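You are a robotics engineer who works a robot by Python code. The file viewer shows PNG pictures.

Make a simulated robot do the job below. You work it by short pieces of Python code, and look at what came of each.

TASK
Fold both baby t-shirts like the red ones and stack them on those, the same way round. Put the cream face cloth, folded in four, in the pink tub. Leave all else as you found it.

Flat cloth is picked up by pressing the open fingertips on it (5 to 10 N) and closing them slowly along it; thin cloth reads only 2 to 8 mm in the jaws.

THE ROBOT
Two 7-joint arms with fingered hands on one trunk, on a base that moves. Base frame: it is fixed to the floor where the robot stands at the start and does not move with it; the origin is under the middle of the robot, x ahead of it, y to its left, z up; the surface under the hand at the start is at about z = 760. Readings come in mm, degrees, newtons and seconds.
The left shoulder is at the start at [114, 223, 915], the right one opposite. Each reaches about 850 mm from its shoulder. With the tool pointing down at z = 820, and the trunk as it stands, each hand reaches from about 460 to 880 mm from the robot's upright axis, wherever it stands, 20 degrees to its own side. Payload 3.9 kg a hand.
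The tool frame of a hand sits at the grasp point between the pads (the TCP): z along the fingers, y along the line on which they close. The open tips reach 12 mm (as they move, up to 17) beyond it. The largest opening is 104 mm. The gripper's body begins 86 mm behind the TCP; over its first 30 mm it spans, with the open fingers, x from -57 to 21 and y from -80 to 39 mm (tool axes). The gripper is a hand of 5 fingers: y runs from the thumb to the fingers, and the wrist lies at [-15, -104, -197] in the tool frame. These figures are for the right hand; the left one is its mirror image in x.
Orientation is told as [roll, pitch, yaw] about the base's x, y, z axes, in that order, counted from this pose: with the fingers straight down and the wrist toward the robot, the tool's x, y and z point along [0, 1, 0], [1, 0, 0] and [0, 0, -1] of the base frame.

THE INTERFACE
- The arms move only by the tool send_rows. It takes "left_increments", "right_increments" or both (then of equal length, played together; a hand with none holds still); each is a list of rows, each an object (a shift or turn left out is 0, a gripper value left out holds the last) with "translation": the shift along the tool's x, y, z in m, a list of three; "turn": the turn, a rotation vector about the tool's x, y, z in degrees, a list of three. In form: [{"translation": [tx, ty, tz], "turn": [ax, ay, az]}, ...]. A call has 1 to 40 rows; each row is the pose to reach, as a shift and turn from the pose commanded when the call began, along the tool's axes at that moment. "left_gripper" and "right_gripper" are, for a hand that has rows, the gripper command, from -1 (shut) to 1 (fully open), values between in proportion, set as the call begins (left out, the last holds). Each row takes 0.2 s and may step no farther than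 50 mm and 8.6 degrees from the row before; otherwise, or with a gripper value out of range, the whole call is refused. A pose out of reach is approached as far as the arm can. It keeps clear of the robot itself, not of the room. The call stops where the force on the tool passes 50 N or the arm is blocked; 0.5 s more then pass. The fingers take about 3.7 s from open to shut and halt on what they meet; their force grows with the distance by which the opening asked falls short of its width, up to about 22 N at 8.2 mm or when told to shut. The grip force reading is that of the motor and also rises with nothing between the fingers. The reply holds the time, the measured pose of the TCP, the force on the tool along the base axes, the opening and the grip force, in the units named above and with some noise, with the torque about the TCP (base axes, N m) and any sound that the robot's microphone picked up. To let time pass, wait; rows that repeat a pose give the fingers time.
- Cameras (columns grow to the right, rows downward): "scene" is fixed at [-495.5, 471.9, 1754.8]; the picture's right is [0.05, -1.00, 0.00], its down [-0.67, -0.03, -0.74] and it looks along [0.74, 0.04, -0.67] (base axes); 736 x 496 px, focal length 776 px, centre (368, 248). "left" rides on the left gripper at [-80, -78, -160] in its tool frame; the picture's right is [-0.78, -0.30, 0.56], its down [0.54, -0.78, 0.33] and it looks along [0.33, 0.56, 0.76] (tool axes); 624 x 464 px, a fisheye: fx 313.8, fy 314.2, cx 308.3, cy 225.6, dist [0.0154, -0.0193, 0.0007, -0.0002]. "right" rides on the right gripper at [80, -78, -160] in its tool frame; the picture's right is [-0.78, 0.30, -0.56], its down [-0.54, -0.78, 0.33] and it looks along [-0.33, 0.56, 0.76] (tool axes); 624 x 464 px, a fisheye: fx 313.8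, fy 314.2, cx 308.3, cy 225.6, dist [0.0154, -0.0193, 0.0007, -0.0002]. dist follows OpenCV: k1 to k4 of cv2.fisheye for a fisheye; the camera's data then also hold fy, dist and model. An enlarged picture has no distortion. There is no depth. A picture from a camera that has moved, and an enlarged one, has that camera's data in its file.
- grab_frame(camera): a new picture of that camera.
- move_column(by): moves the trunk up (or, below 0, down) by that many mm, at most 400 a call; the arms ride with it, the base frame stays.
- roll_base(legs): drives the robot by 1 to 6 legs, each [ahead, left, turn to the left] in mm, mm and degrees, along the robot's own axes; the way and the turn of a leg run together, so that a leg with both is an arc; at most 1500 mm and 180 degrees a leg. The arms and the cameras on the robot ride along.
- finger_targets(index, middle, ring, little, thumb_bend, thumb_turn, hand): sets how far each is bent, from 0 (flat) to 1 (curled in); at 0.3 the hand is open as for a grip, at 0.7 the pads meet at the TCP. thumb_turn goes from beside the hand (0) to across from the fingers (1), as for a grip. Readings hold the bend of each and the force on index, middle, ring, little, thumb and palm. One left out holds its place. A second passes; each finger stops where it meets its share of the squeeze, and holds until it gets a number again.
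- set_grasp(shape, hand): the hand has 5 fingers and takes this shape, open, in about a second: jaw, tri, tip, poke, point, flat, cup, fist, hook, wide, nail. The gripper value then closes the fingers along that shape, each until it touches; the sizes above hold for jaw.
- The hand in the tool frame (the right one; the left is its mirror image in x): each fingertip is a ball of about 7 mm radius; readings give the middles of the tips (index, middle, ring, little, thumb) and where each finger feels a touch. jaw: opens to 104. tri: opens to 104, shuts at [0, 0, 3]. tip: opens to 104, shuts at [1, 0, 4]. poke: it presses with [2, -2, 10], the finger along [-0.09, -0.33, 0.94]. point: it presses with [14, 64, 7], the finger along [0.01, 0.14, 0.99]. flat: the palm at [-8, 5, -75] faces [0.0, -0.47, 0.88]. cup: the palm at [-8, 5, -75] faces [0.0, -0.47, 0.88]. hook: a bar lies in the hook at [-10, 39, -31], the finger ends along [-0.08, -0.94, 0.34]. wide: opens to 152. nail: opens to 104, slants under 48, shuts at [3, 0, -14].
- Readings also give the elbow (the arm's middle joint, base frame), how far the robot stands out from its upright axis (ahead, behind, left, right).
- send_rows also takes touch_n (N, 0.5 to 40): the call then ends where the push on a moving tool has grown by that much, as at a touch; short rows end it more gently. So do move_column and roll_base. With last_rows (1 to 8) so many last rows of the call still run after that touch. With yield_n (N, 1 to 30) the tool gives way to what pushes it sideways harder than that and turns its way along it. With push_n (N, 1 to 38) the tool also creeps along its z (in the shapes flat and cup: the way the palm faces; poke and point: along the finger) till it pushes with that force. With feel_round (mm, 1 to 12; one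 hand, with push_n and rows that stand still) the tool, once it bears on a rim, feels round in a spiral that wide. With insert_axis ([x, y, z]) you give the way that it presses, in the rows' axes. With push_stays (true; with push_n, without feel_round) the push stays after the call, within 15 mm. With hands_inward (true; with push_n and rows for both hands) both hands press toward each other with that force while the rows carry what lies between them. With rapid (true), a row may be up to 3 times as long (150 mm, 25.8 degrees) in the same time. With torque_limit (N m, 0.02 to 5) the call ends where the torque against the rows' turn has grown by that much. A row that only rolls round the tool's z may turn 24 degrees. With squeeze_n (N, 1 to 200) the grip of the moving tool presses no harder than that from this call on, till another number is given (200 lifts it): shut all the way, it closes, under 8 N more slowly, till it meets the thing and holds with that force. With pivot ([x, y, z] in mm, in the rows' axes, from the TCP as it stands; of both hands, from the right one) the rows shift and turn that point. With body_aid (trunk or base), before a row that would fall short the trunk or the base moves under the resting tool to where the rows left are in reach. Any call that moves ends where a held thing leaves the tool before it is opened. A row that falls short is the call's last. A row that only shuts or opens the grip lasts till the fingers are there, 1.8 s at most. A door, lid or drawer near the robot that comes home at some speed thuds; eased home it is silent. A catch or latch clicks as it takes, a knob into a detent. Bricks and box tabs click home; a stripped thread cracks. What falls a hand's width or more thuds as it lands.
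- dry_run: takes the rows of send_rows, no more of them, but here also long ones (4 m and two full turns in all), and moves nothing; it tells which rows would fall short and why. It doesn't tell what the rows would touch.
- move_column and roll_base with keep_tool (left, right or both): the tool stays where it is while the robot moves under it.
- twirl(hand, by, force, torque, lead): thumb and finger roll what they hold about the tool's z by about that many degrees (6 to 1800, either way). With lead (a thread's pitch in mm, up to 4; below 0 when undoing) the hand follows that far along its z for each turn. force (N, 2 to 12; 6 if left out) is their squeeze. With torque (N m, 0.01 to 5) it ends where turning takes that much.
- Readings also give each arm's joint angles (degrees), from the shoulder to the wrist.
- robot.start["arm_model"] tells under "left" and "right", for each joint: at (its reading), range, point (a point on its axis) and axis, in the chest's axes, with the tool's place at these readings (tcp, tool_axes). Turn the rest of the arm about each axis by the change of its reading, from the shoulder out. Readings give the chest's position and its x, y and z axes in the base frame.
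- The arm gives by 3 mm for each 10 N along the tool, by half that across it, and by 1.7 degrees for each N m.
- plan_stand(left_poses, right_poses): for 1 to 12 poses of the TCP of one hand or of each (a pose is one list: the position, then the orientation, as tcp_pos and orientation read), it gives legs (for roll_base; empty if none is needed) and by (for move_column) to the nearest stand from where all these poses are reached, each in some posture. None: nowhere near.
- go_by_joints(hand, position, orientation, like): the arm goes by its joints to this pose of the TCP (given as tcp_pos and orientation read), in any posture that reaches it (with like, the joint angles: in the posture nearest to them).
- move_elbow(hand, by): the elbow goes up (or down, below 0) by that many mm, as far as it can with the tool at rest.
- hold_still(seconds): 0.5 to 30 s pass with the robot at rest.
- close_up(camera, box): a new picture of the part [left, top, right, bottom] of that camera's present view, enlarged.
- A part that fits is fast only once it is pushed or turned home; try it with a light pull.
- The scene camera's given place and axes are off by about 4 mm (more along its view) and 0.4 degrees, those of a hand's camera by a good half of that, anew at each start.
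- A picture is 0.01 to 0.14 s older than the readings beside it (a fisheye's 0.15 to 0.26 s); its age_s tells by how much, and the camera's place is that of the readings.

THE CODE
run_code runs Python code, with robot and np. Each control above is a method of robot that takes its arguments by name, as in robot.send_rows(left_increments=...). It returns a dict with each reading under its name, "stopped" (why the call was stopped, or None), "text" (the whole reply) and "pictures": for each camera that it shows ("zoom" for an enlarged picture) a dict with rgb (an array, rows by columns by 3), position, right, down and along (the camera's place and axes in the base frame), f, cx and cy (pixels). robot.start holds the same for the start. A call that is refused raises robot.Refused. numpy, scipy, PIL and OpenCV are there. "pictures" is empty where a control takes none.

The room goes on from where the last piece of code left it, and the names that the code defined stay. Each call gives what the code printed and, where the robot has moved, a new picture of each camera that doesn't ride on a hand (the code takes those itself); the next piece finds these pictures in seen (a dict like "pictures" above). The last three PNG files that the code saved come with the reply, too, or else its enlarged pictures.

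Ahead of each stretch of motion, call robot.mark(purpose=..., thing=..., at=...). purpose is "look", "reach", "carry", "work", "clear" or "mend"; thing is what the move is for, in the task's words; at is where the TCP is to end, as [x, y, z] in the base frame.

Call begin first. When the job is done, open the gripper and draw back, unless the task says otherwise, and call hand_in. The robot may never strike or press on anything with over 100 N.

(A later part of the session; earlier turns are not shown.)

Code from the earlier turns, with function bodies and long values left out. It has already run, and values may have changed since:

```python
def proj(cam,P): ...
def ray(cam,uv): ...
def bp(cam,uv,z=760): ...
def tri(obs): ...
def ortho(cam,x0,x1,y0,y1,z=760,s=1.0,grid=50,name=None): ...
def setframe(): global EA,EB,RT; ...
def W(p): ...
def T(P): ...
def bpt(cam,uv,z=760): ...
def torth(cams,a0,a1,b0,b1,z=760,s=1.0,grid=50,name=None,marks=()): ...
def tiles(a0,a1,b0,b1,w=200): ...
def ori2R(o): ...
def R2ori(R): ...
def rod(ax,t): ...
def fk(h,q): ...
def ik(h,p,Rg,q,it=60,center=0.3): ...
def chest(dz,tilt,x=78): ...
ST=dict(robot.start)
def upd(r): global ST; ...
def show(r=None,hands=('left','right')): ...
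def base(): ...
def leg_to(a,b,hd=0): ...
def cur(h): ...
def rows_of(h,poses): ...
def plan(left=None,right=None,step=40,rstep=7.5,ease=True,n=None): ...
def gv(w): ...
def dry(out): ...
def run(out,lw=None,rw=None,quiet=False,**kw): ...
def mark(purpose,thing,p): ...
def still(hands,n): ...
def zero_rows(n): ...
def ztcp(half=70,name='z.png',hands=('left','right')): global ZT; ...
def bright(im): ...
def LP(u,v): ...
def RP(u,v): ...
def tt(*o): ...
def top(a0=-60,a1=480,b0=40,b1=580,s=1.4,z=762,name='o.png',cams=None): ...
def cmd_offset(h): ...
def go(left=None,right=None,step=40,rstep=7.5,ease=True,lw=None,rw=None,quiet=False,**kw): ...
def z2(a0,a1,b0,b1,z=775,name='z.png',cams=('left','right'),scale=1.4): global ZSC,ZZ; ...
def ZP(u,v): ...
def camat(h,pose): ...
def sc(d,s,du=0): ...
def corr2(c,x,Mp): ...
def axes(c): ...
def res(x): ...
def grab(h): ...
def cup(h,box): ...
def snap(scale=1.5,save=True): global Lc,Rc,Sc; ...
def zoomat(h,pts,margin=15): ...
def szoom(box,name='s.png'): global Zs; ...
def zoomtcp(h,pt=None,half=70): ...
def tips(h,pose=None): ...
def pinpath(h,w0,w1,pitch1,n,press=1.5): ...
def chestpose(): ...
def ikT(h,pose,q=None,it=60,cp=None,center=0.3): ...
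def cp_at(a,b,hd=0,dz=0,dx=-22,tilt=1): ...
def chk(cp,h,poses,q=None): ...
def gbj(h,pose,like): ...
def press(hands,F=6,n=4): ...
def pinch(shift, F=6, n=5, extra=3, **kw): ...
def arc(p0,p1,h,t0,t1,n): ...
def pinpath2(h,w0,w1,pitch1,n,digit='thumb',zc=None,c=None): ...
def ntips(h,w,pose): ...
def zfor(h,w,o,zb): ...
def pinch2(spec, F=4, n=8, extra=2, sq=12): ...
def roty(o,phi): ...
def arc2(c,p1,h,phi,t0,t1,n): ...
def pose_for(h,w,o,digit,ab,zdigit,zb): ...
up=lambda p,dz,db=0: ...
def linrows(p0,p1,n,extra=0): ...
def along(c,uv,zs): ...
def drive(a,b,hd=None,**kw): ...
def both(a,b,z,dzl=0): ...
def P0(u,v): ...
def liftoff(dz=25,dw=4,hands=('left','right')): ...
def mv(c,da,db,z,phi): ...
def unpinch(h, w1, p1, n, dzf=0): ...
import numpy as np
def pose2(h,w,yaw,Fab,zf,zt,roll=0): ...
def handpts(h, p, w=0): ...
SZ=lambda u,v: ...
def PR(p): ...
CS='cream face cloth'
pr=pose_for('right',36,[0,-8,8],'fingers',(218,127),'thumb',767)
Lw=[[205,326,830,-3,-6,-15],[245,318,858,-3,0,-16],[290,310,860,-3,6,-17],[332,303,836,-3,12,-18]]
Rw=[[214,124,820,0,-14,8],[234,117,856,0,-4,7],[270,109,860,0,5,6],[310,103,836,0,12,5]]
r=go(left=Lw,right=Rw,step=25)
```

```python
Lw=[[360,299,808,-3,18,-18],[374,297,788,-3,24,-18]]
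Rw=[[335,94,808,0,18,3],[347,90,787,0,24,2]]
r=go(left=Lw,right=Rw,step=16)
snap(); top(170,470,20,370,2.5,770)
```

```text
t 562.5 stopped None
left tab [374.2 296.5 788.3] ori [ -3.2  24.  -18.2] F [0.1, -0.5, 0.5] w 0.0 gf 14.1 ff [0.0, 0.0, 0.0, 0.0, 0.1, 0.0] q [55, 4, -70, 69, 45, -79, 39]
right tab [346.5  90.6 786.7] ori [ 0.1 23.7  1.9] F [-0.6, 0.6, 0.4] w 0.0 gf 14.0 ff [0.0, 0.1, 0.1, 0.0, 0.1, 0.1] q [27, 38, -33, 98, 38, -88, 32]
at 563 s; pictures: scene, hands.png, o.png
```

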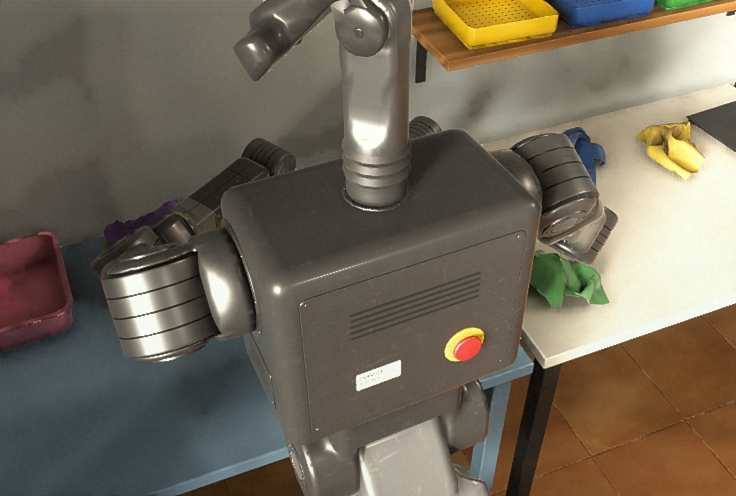

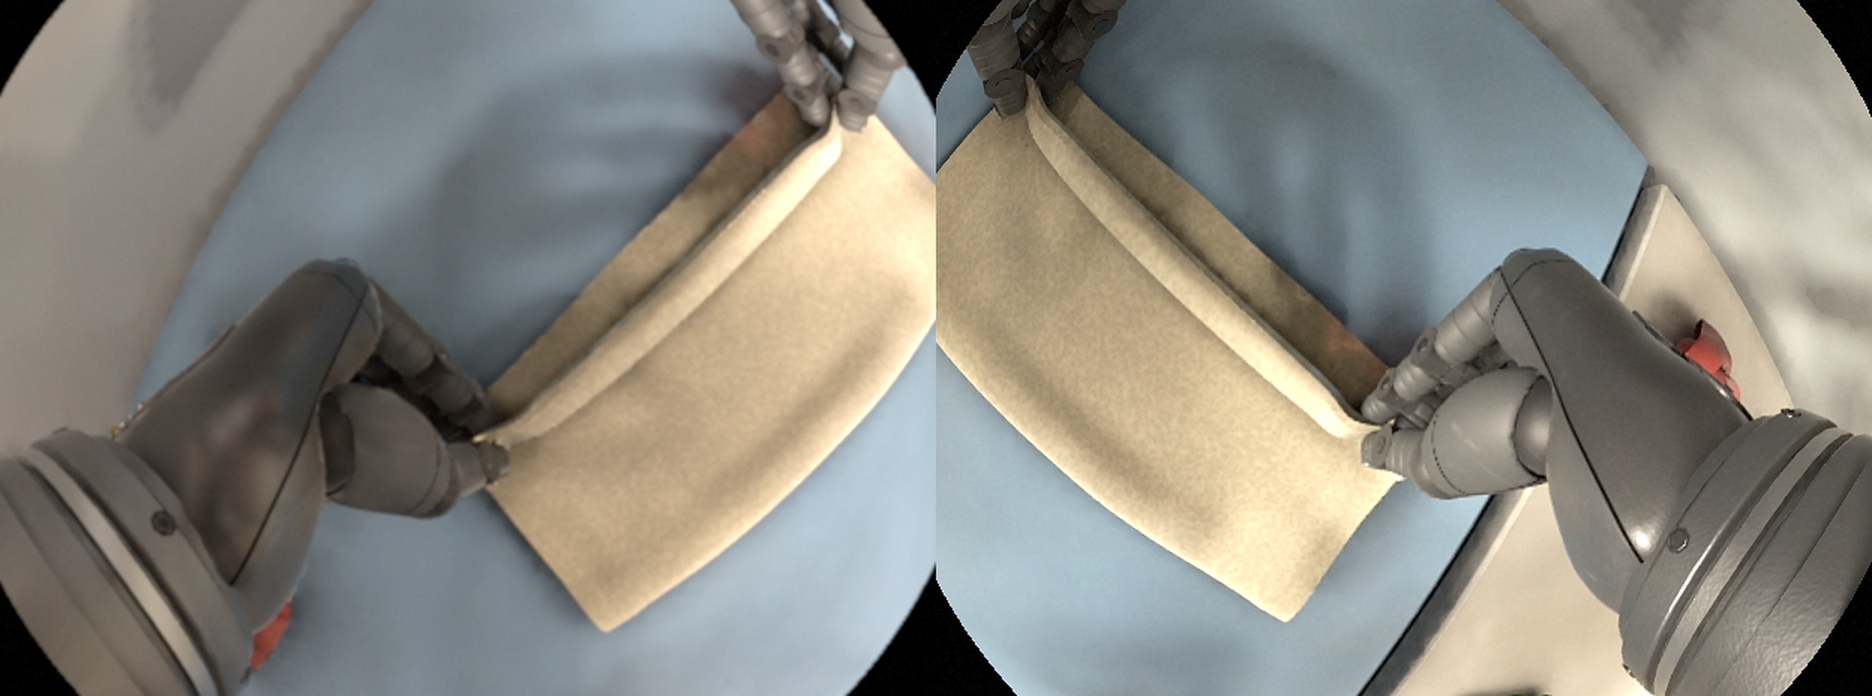

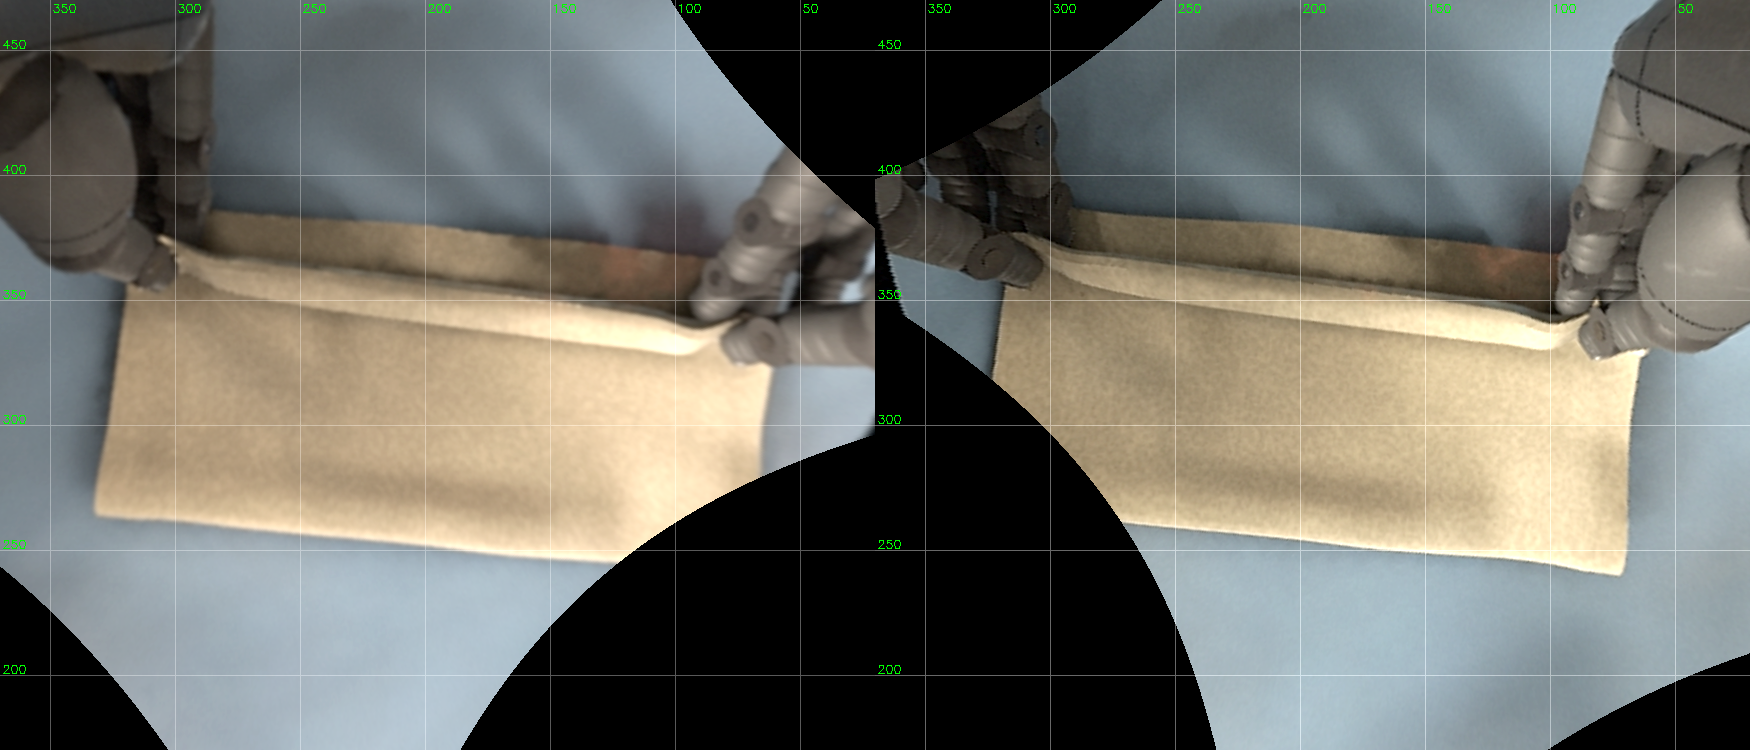

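```python
cl,cr=cur('left'),cur('right')
l1=np.array([406,292,782,-3,2,-16.]); r1=np.array([380,88,782,0,2,0.])
mark('clear',CS,up(l1,60))
r=run({'left':linrows(cl,l1,6),'right':linrows(cr,r1,6)},lw=22,rw=22,quiet=True)
r=go(left=[up(l1,22),[370,325,850,0,0,-55]],right=[up(r1,22),[345,70,860,0,0,20]],lw=36,rw=36)
snap(); top(170,470,20,370,2.5,770)
```

```text
t 566.7 stopped None
left tab [370.1 324.6 850.2] ori [  0.    0.2 -54.9] F [-0.1, -0.1, 0.6] w 34.2 gf 0.0 ff [0.0, 0.0, 0.0, 0.0, 0.0, 0.0] q [58, 24, -75, 94, 55, -56, 9]
right tab [344.6  70.1 859.9] ori [ 0.1  0.1 19.8] F [-0.2, 0.2, 0.0] w 35.3 gf 0.1 ff [0.0, 0.0, 0.1, 0.0, 0.1, 0.1] q [16, 56, -26, 118, 43, -64, 23]
at 567 s; pictures: scene, hands.png, o.png
```

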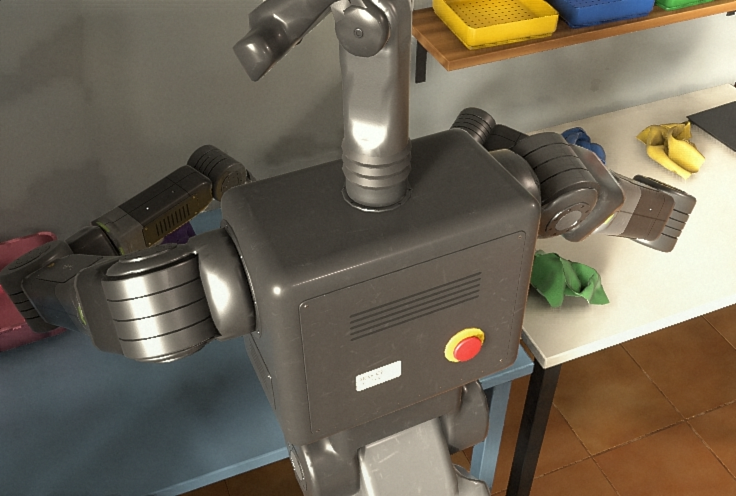

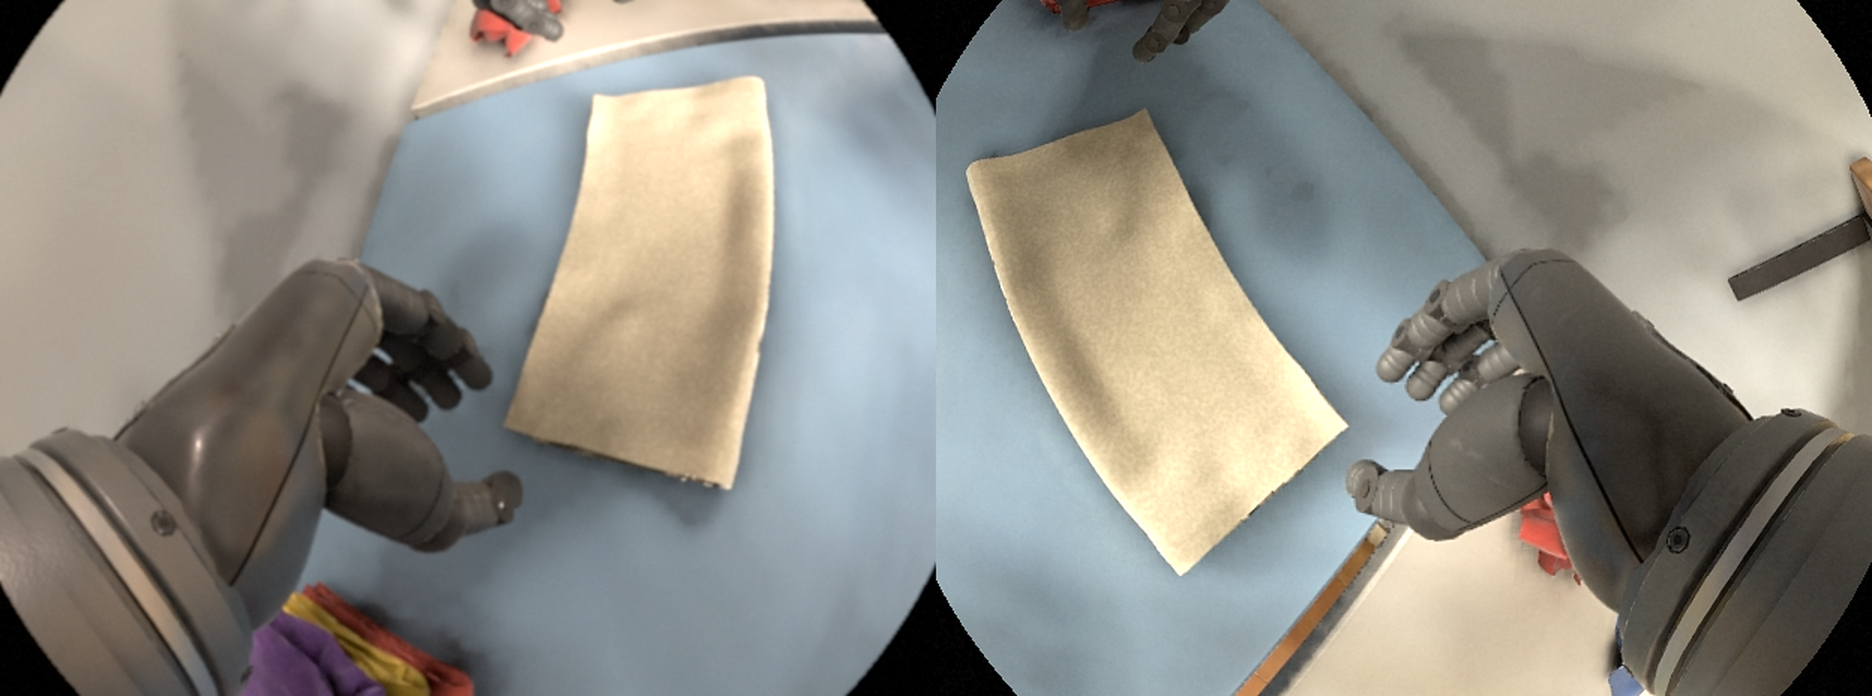

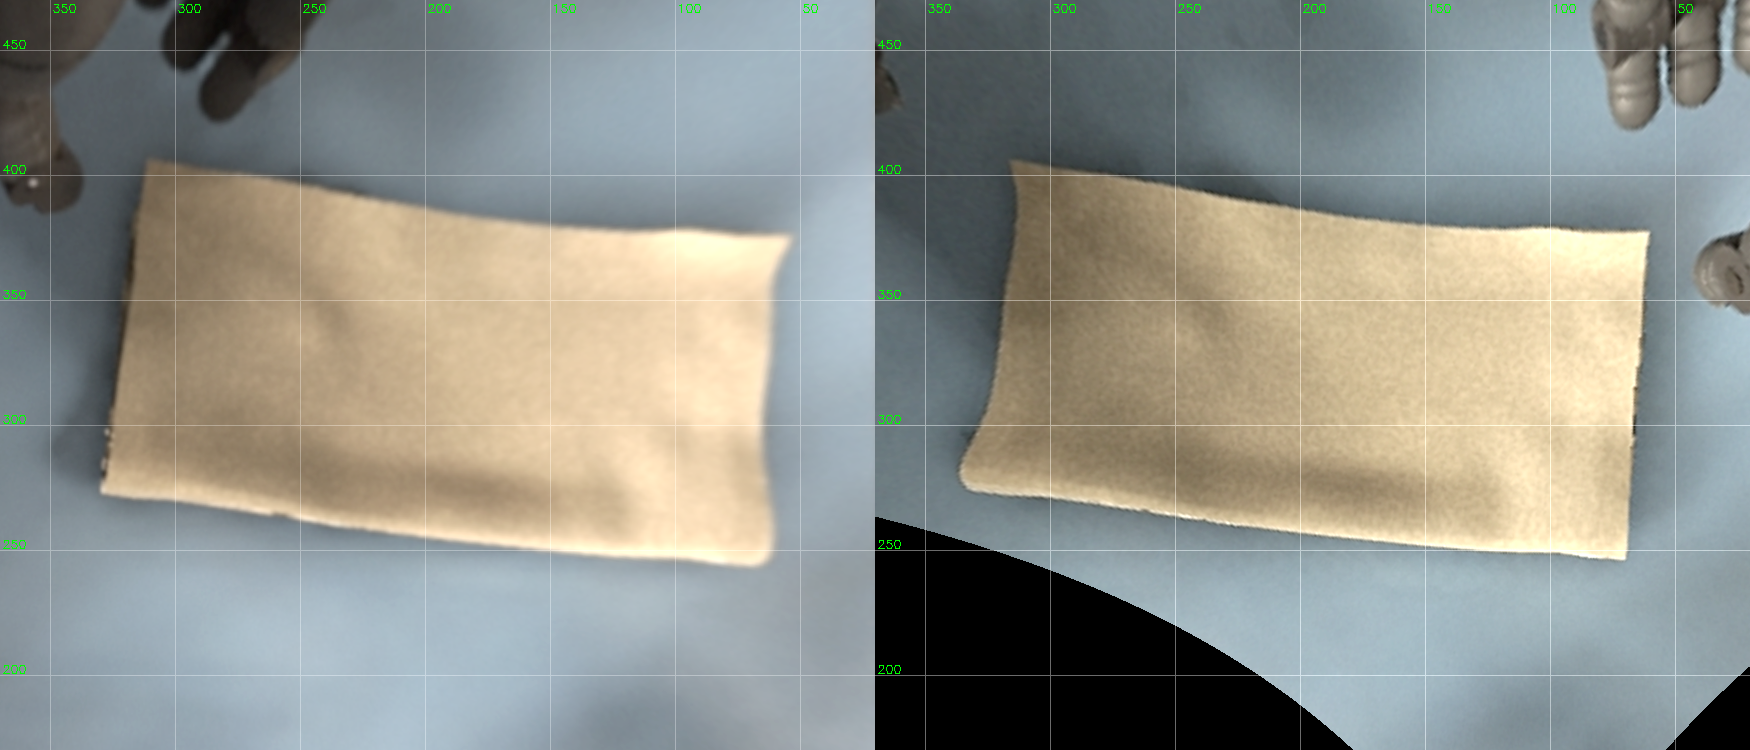

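```python
pl=pose_for('left',44,[0,-4.5,-96],'fingers',(331,279),'thumb',769)
print(np.round(pl,1),np.round(ntips('left',44,pl)).tolist())
mark('reach',CS,pl)
r=go(left=[[340,315,820,0,-3,-86],up(pl,18),pl],lw=44,step=25,quiet=True)
r=press(['left'],F=6,n=5)
show(r)
print(np.round(ntips('left',44,cur('left')),1))
ztcp(70,hands=('left',))
```

```text
[331.6 308.3 781.3   0.   -4.5 -96. ] [[323.0, 280.0, 780.0], [339.0, 278.0, 780.0], [356.0, 276.0, 783.0], [371.0, 274.0, 796.0], [335.0, 337.0, 776.0]]
t 570.6 stopped None
left tab [331.8 308.1 775. ] ori [  0.3  -4.5 -96. ] F [-0.5, -0.1, 3.3] w 44.3 gf 0.0 ff [0.0, 0.1, 0.0, 0.0, 0.3, 0.1] q [54, 19, -76, 76, 90, -54, -58]
right tab [344.5  70.  859.9] ori [ 0.1  0.1 19.7] F [-0.3, 0.3, 0.1] w 35.3 gf 0.2 ff [0.1, 0.0, 0.0, 0.1, 0.0, 0.0] q [16, 56, -26, 118, 43, -64, 23]
[[322.7 279.6 773.3]
 [339.7 277.8 773.3]
 [356.  275.4 777.2]
 [371.3 273.8 789.6]
 [334.8 337.1 769.7]]
at 571 s; pictures: scene, z.png
```

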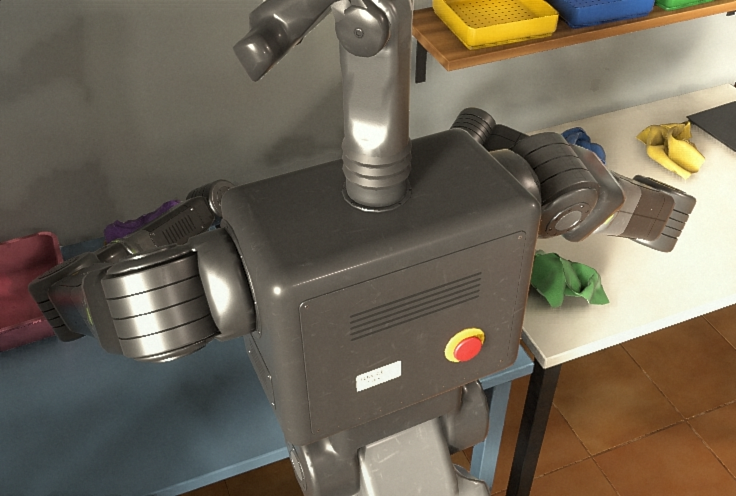

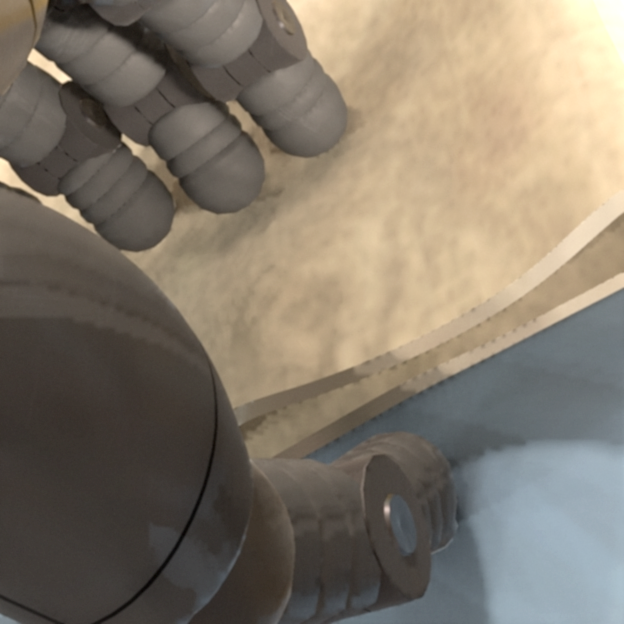

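```python
mark('work',CS,cur('left'))
r=pinch2({'left':('fingers',-15)},F=7,n=8,extra=2,sq=16)
snap(); ztcp(80,hands=('left',))
```

```text
t 573.1 stopped None
left tab [329.6 283.  777.7] ori [  0.3 -15.1 -96. ] F [-0.4, 0.8, 4.5] w 0.0 gf 15.9 ff [0.1, 0.0, 0.0, 0.1, 0.2, 0.0] q [49, 18, -70, 72, 99, -53, -69]
at 573 s; pictures: scene, hands.png, z.png
```

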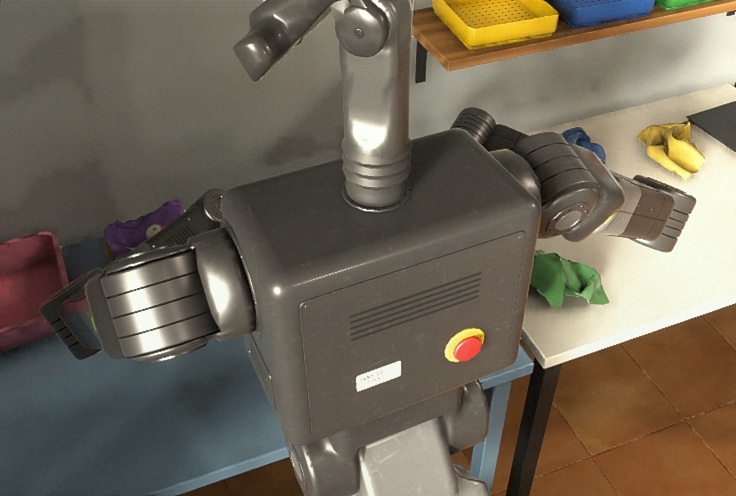

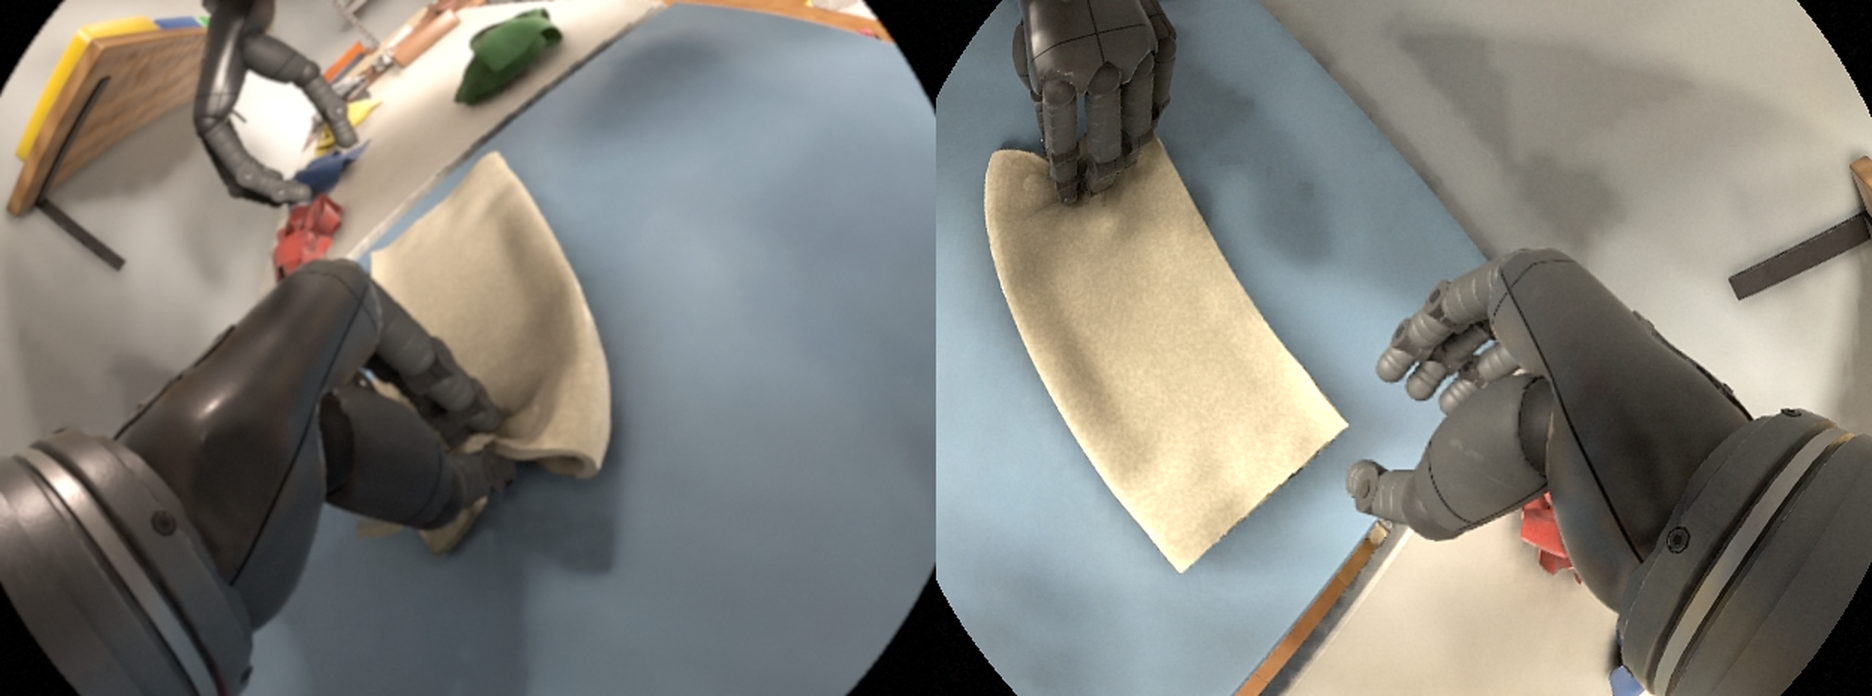

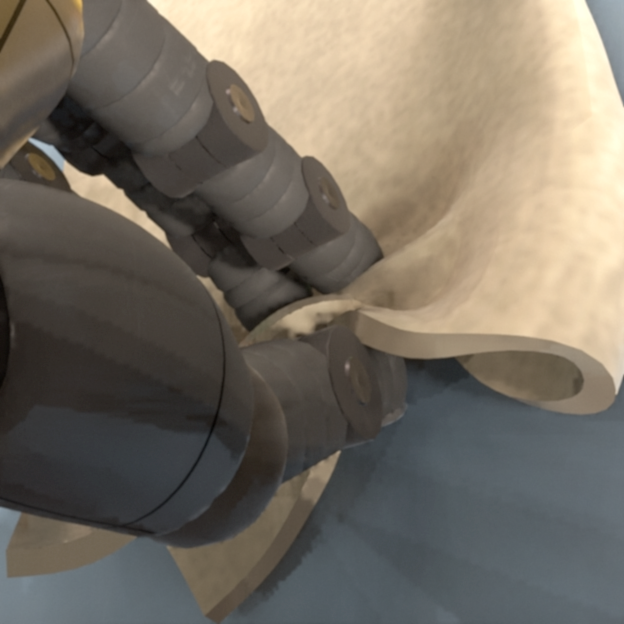

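```python
r=go(left=[[329,280,800,0,-13,-96],[328,270,825,0,-10,-96]],right=[[330,30,875,0,0,35],[315,-10,890,0,0,50]],step=20)
snap(); ztcp(100,hands=('left',))
```

```text
t 575.1 stopped None
left tab [327.3 270.1 823.4] ori [  0.1 -10.1 -96.2] F [-0.4, -0.4, 0.5] w 0.0 gf 15.7 ff [0.0, 0.1, 0.0, 0.0, 0.0, 0.0] q [55, 18, -73, 79, 92, -55, -55]
right tab [315.  -10.4 889.4] ori [-0.1 -0.3 50.1] F [-0.3, 0.0, -0.3] w 35.3 gf 0.1 ff [0.0, 0.1, 0.0, 0.1, 0.0, 0.1] q [9, 76, -19, 109, 92, -51, -32]
at 575 s; pictures: scene, hands.png, z.png
```

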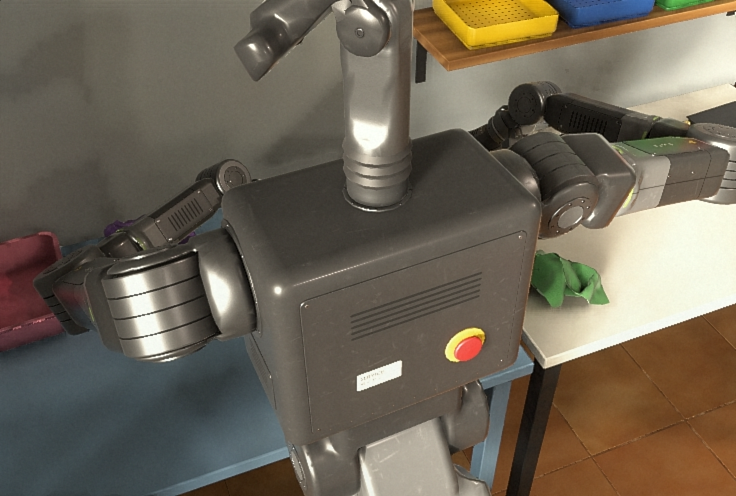

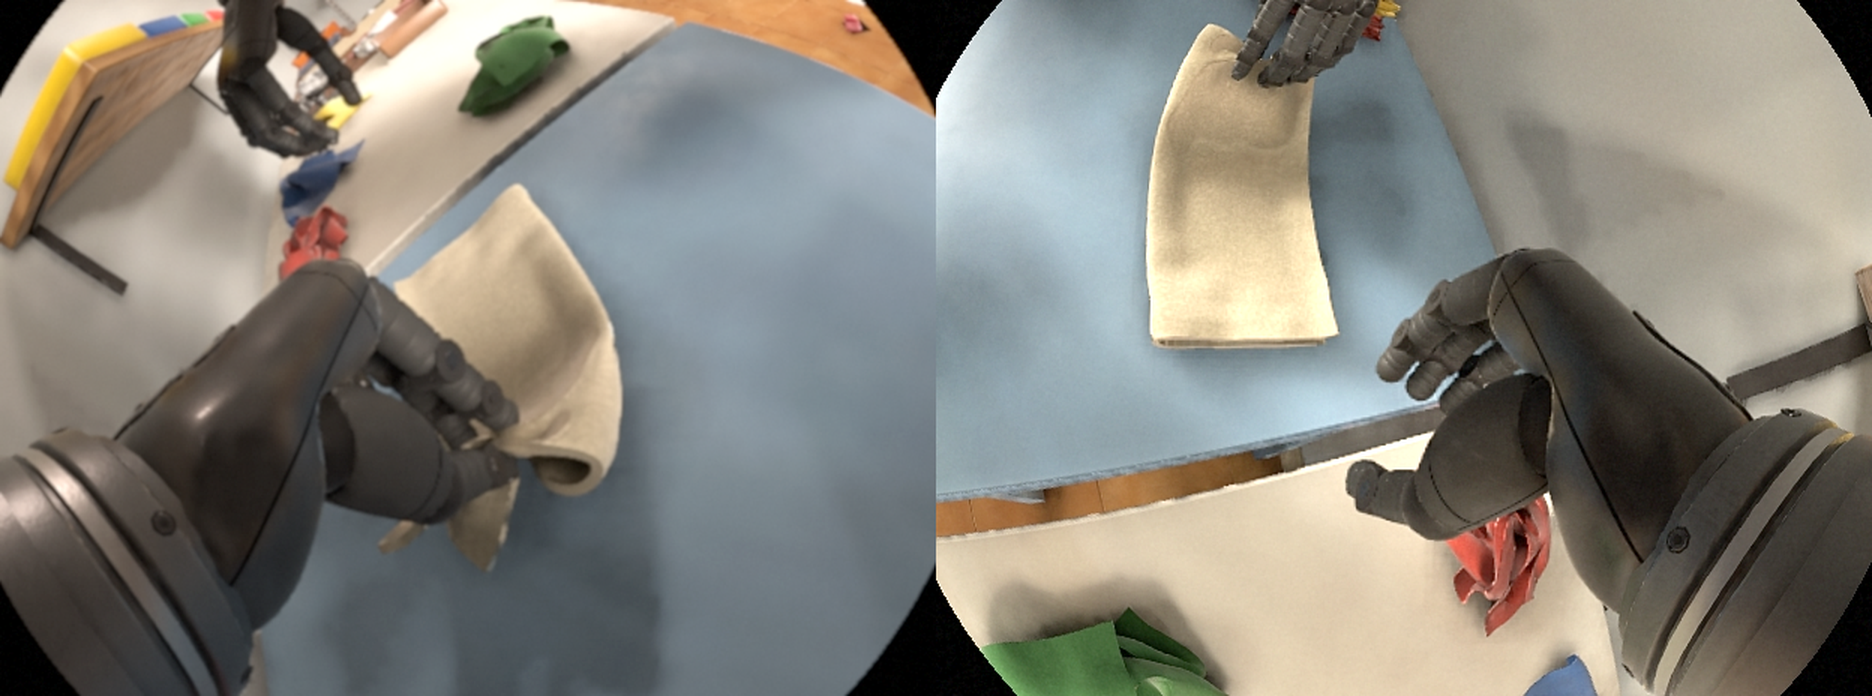

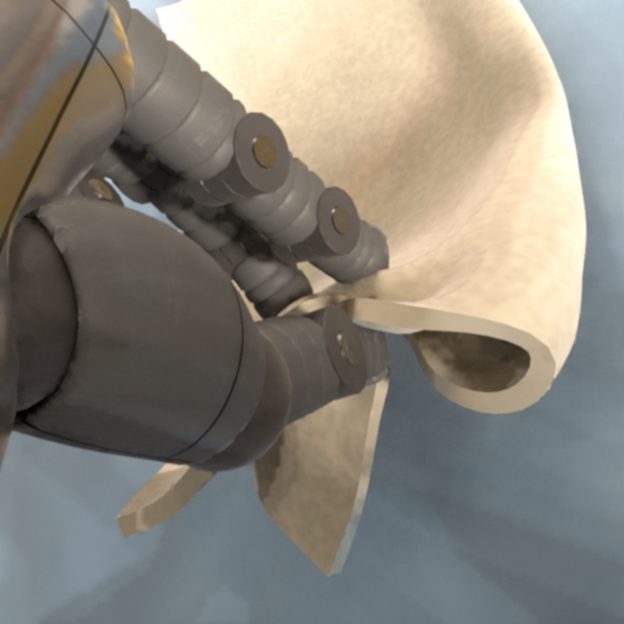

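```python
Lw=[[325,245,850,0,-5,-96],[320,200,860,0,2,-96],[314,152,845,0,10,-96],[310,118,817,0,17,-96]]
Rw=[[290,-30,900,0,0,50],[260,-45,910,0,0,50],[235,-55,918,0,0,50],[220,-60,920,0,0,50]]
mark('work',CS,[306,88,792,0,0,0])
r=go(left=Lw,right=Rw,step=25)
snap(); top(200,450,20,300,3,770)
```

```text
t 577.5 stopped None
left tab [309.5 117.7 816.8] ori [ -0.2  17.2 -96.1] F [-0.1, 0.7, 0.2] w 0.0 gf 15.9 ff [0.1, 0.0, 0.1, 0.1, 0.0, 0.1] q [68, -21, -90, 46, 79, -65, -33]
right tab [220.4 -59.7 920.3] ori [-0.1  0.1 50.1] F [-0.1, 0.1, 0.0] w 35.3 gf 0.0 ff [0.0, 0.1, 0.0, 0.0, 0.0, 0.0] q [15, 111, -49, 120, 137, -25, -66]
at 578 s; pictures: scene, hands.png, o.png
```

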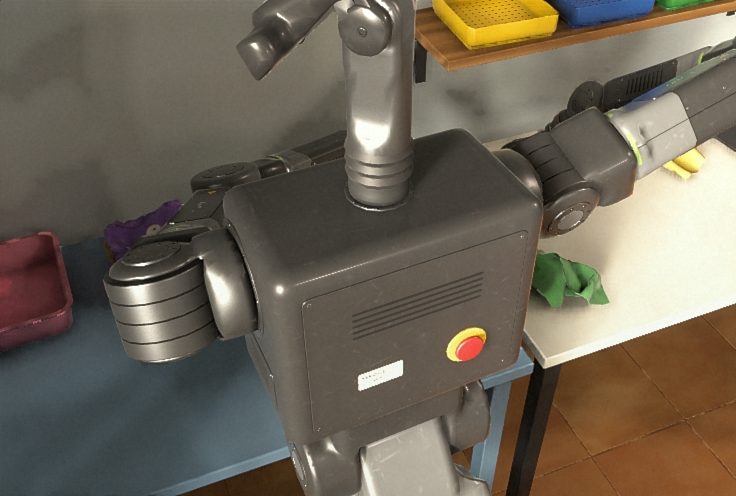

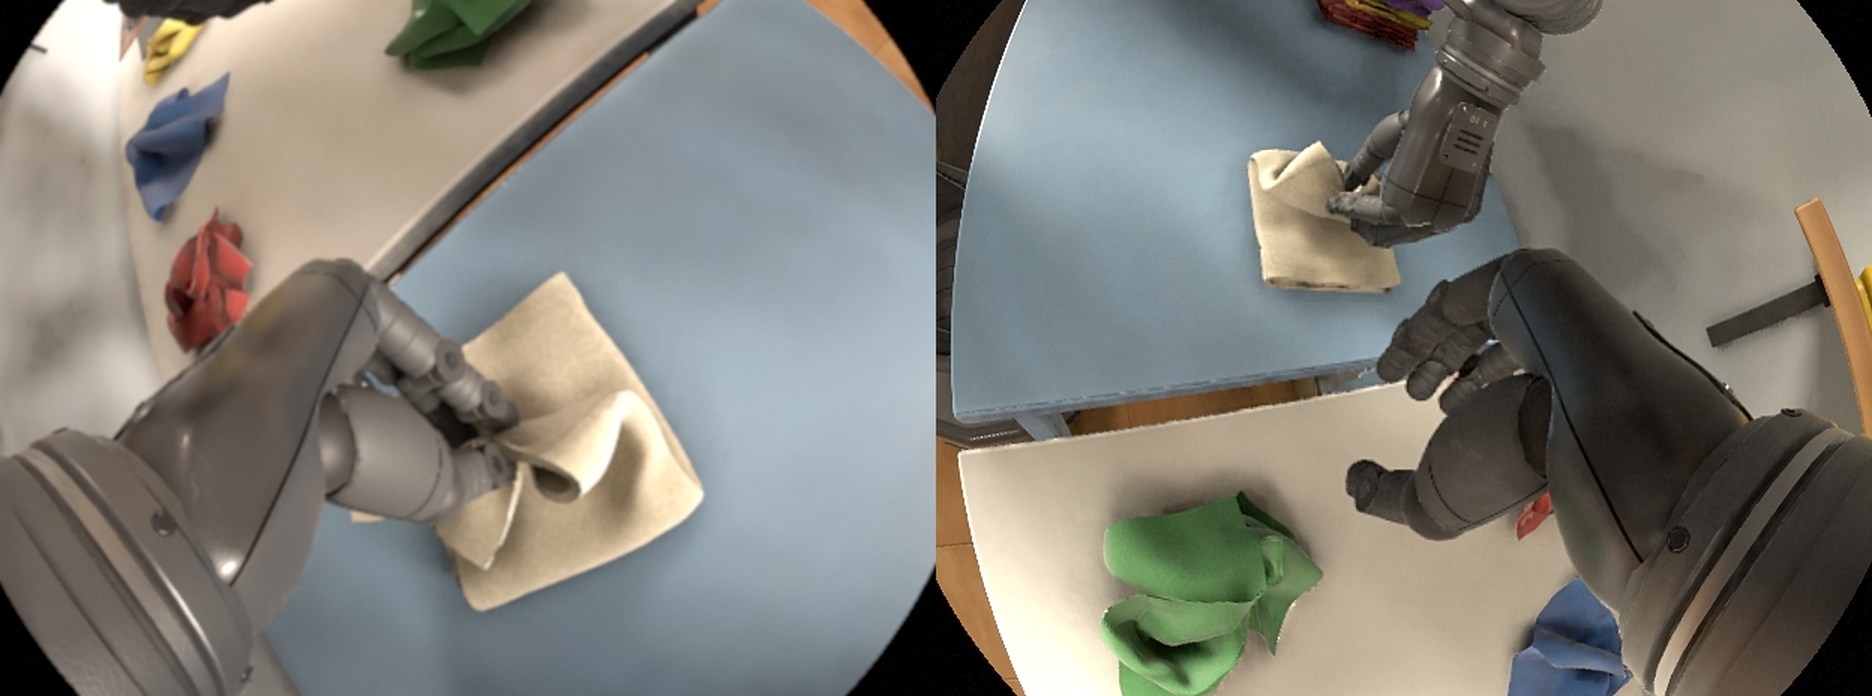

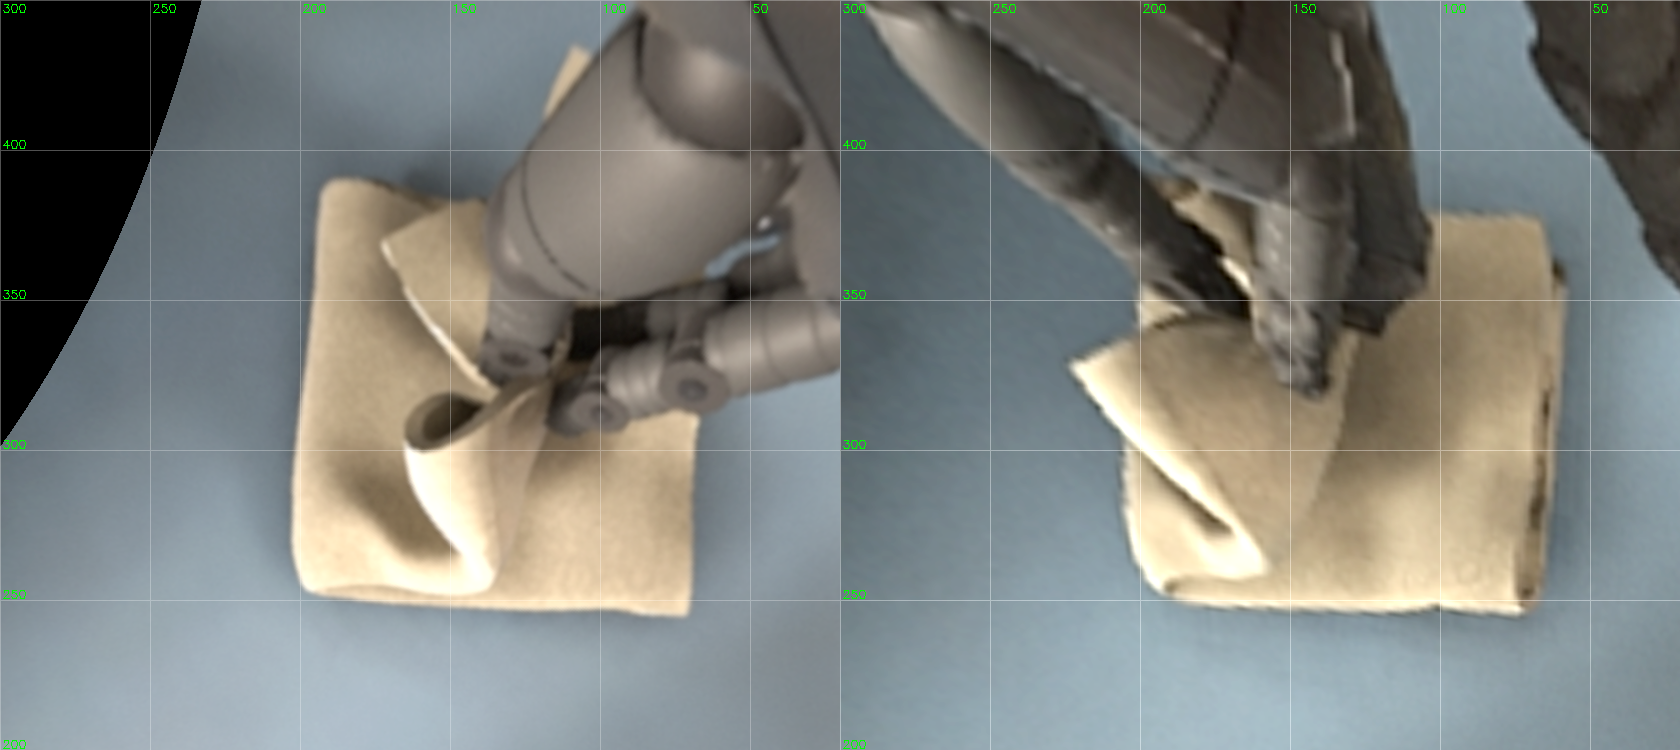

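```python
Lw=[[308,100,803,0,22,-94],[306,86,794,0,26,-90]]
print(dry(plan(left=Lw)).split('\n')[0])
r=go(left=Lw,step=14)
snap(); top(200,450,20,300,3,772)
```

```text
left hand would fall short: row 1, 2 (row 1: joint 2 at its end (1 is at the shoulder); short by 20.0 mm and 5.0 degrees; no clear posture reaches the last pose from here; it does with the base 0.0 mm ahead and -100.0 to the left; it does with the tool turned by [-11.0, -26.0, -9.0] degrees about the base axes; with body_aid the robot looks for a place from which the rows are in reach)
Traceback (most recent call last):
  File "code254", line 3, in <module>
    r=go(left=Lw,step=14)
  File "code18", line 16, in go
    raise RuntimeError(t)
RuntimeError: left hand would fall short: row 1, 2, 3 (row 1: joint 2 at its end (1 is at the shoulder); short by 10.0 mm and 2.0 degrees; no clear posture reaches the last pose from here; it does with the base 0.0 mm ahead and -100.0 to the left; it does with the tool turned by [-11.0, -26.0, -9.0] degrees about the base axes; with body_aid the robot looks for a place from which the rows are in reach)
left fingertips at the last pose, as now bent (base frame): [[571.0, 446.0, 790.0], [590.0, 454.0, 790.0], [606.0, 461.0, 794.0], [622.0, 462.0, 805.0], [573.0, 464.0, 797.0]]
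at 578 s; pictures: scene
```

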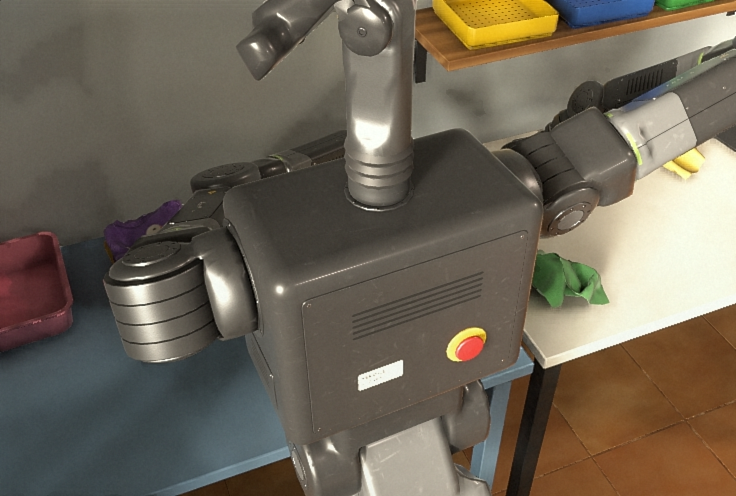

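```python
Lw=[[308,101,803,0,11,-95],[306,87,792,0,6,-94]]
rel=[[304,55,785,0,-8,-94]]
print(dry(plan(left=Lw+rel,step=14)).split('\n')[0])
r=go(left=Lw,step=14)
snap(); top(200,450,20,300,3,772)
```

```text
every row is in reach
t 578.6 stopped None
left tab [306.3  86.5 793.2] ori [ -0.1   5.9 -94.1] F [-0.5, 0.8, 2.4] w 0.0 gf 16.5 ff [0.0, 0.0, 0.1, 0.1, 0.0, 0.0] q [62, -20, -86, 45, 80, -54, -38]
at 579 s; pictures: scene, hands.png, o.png
```

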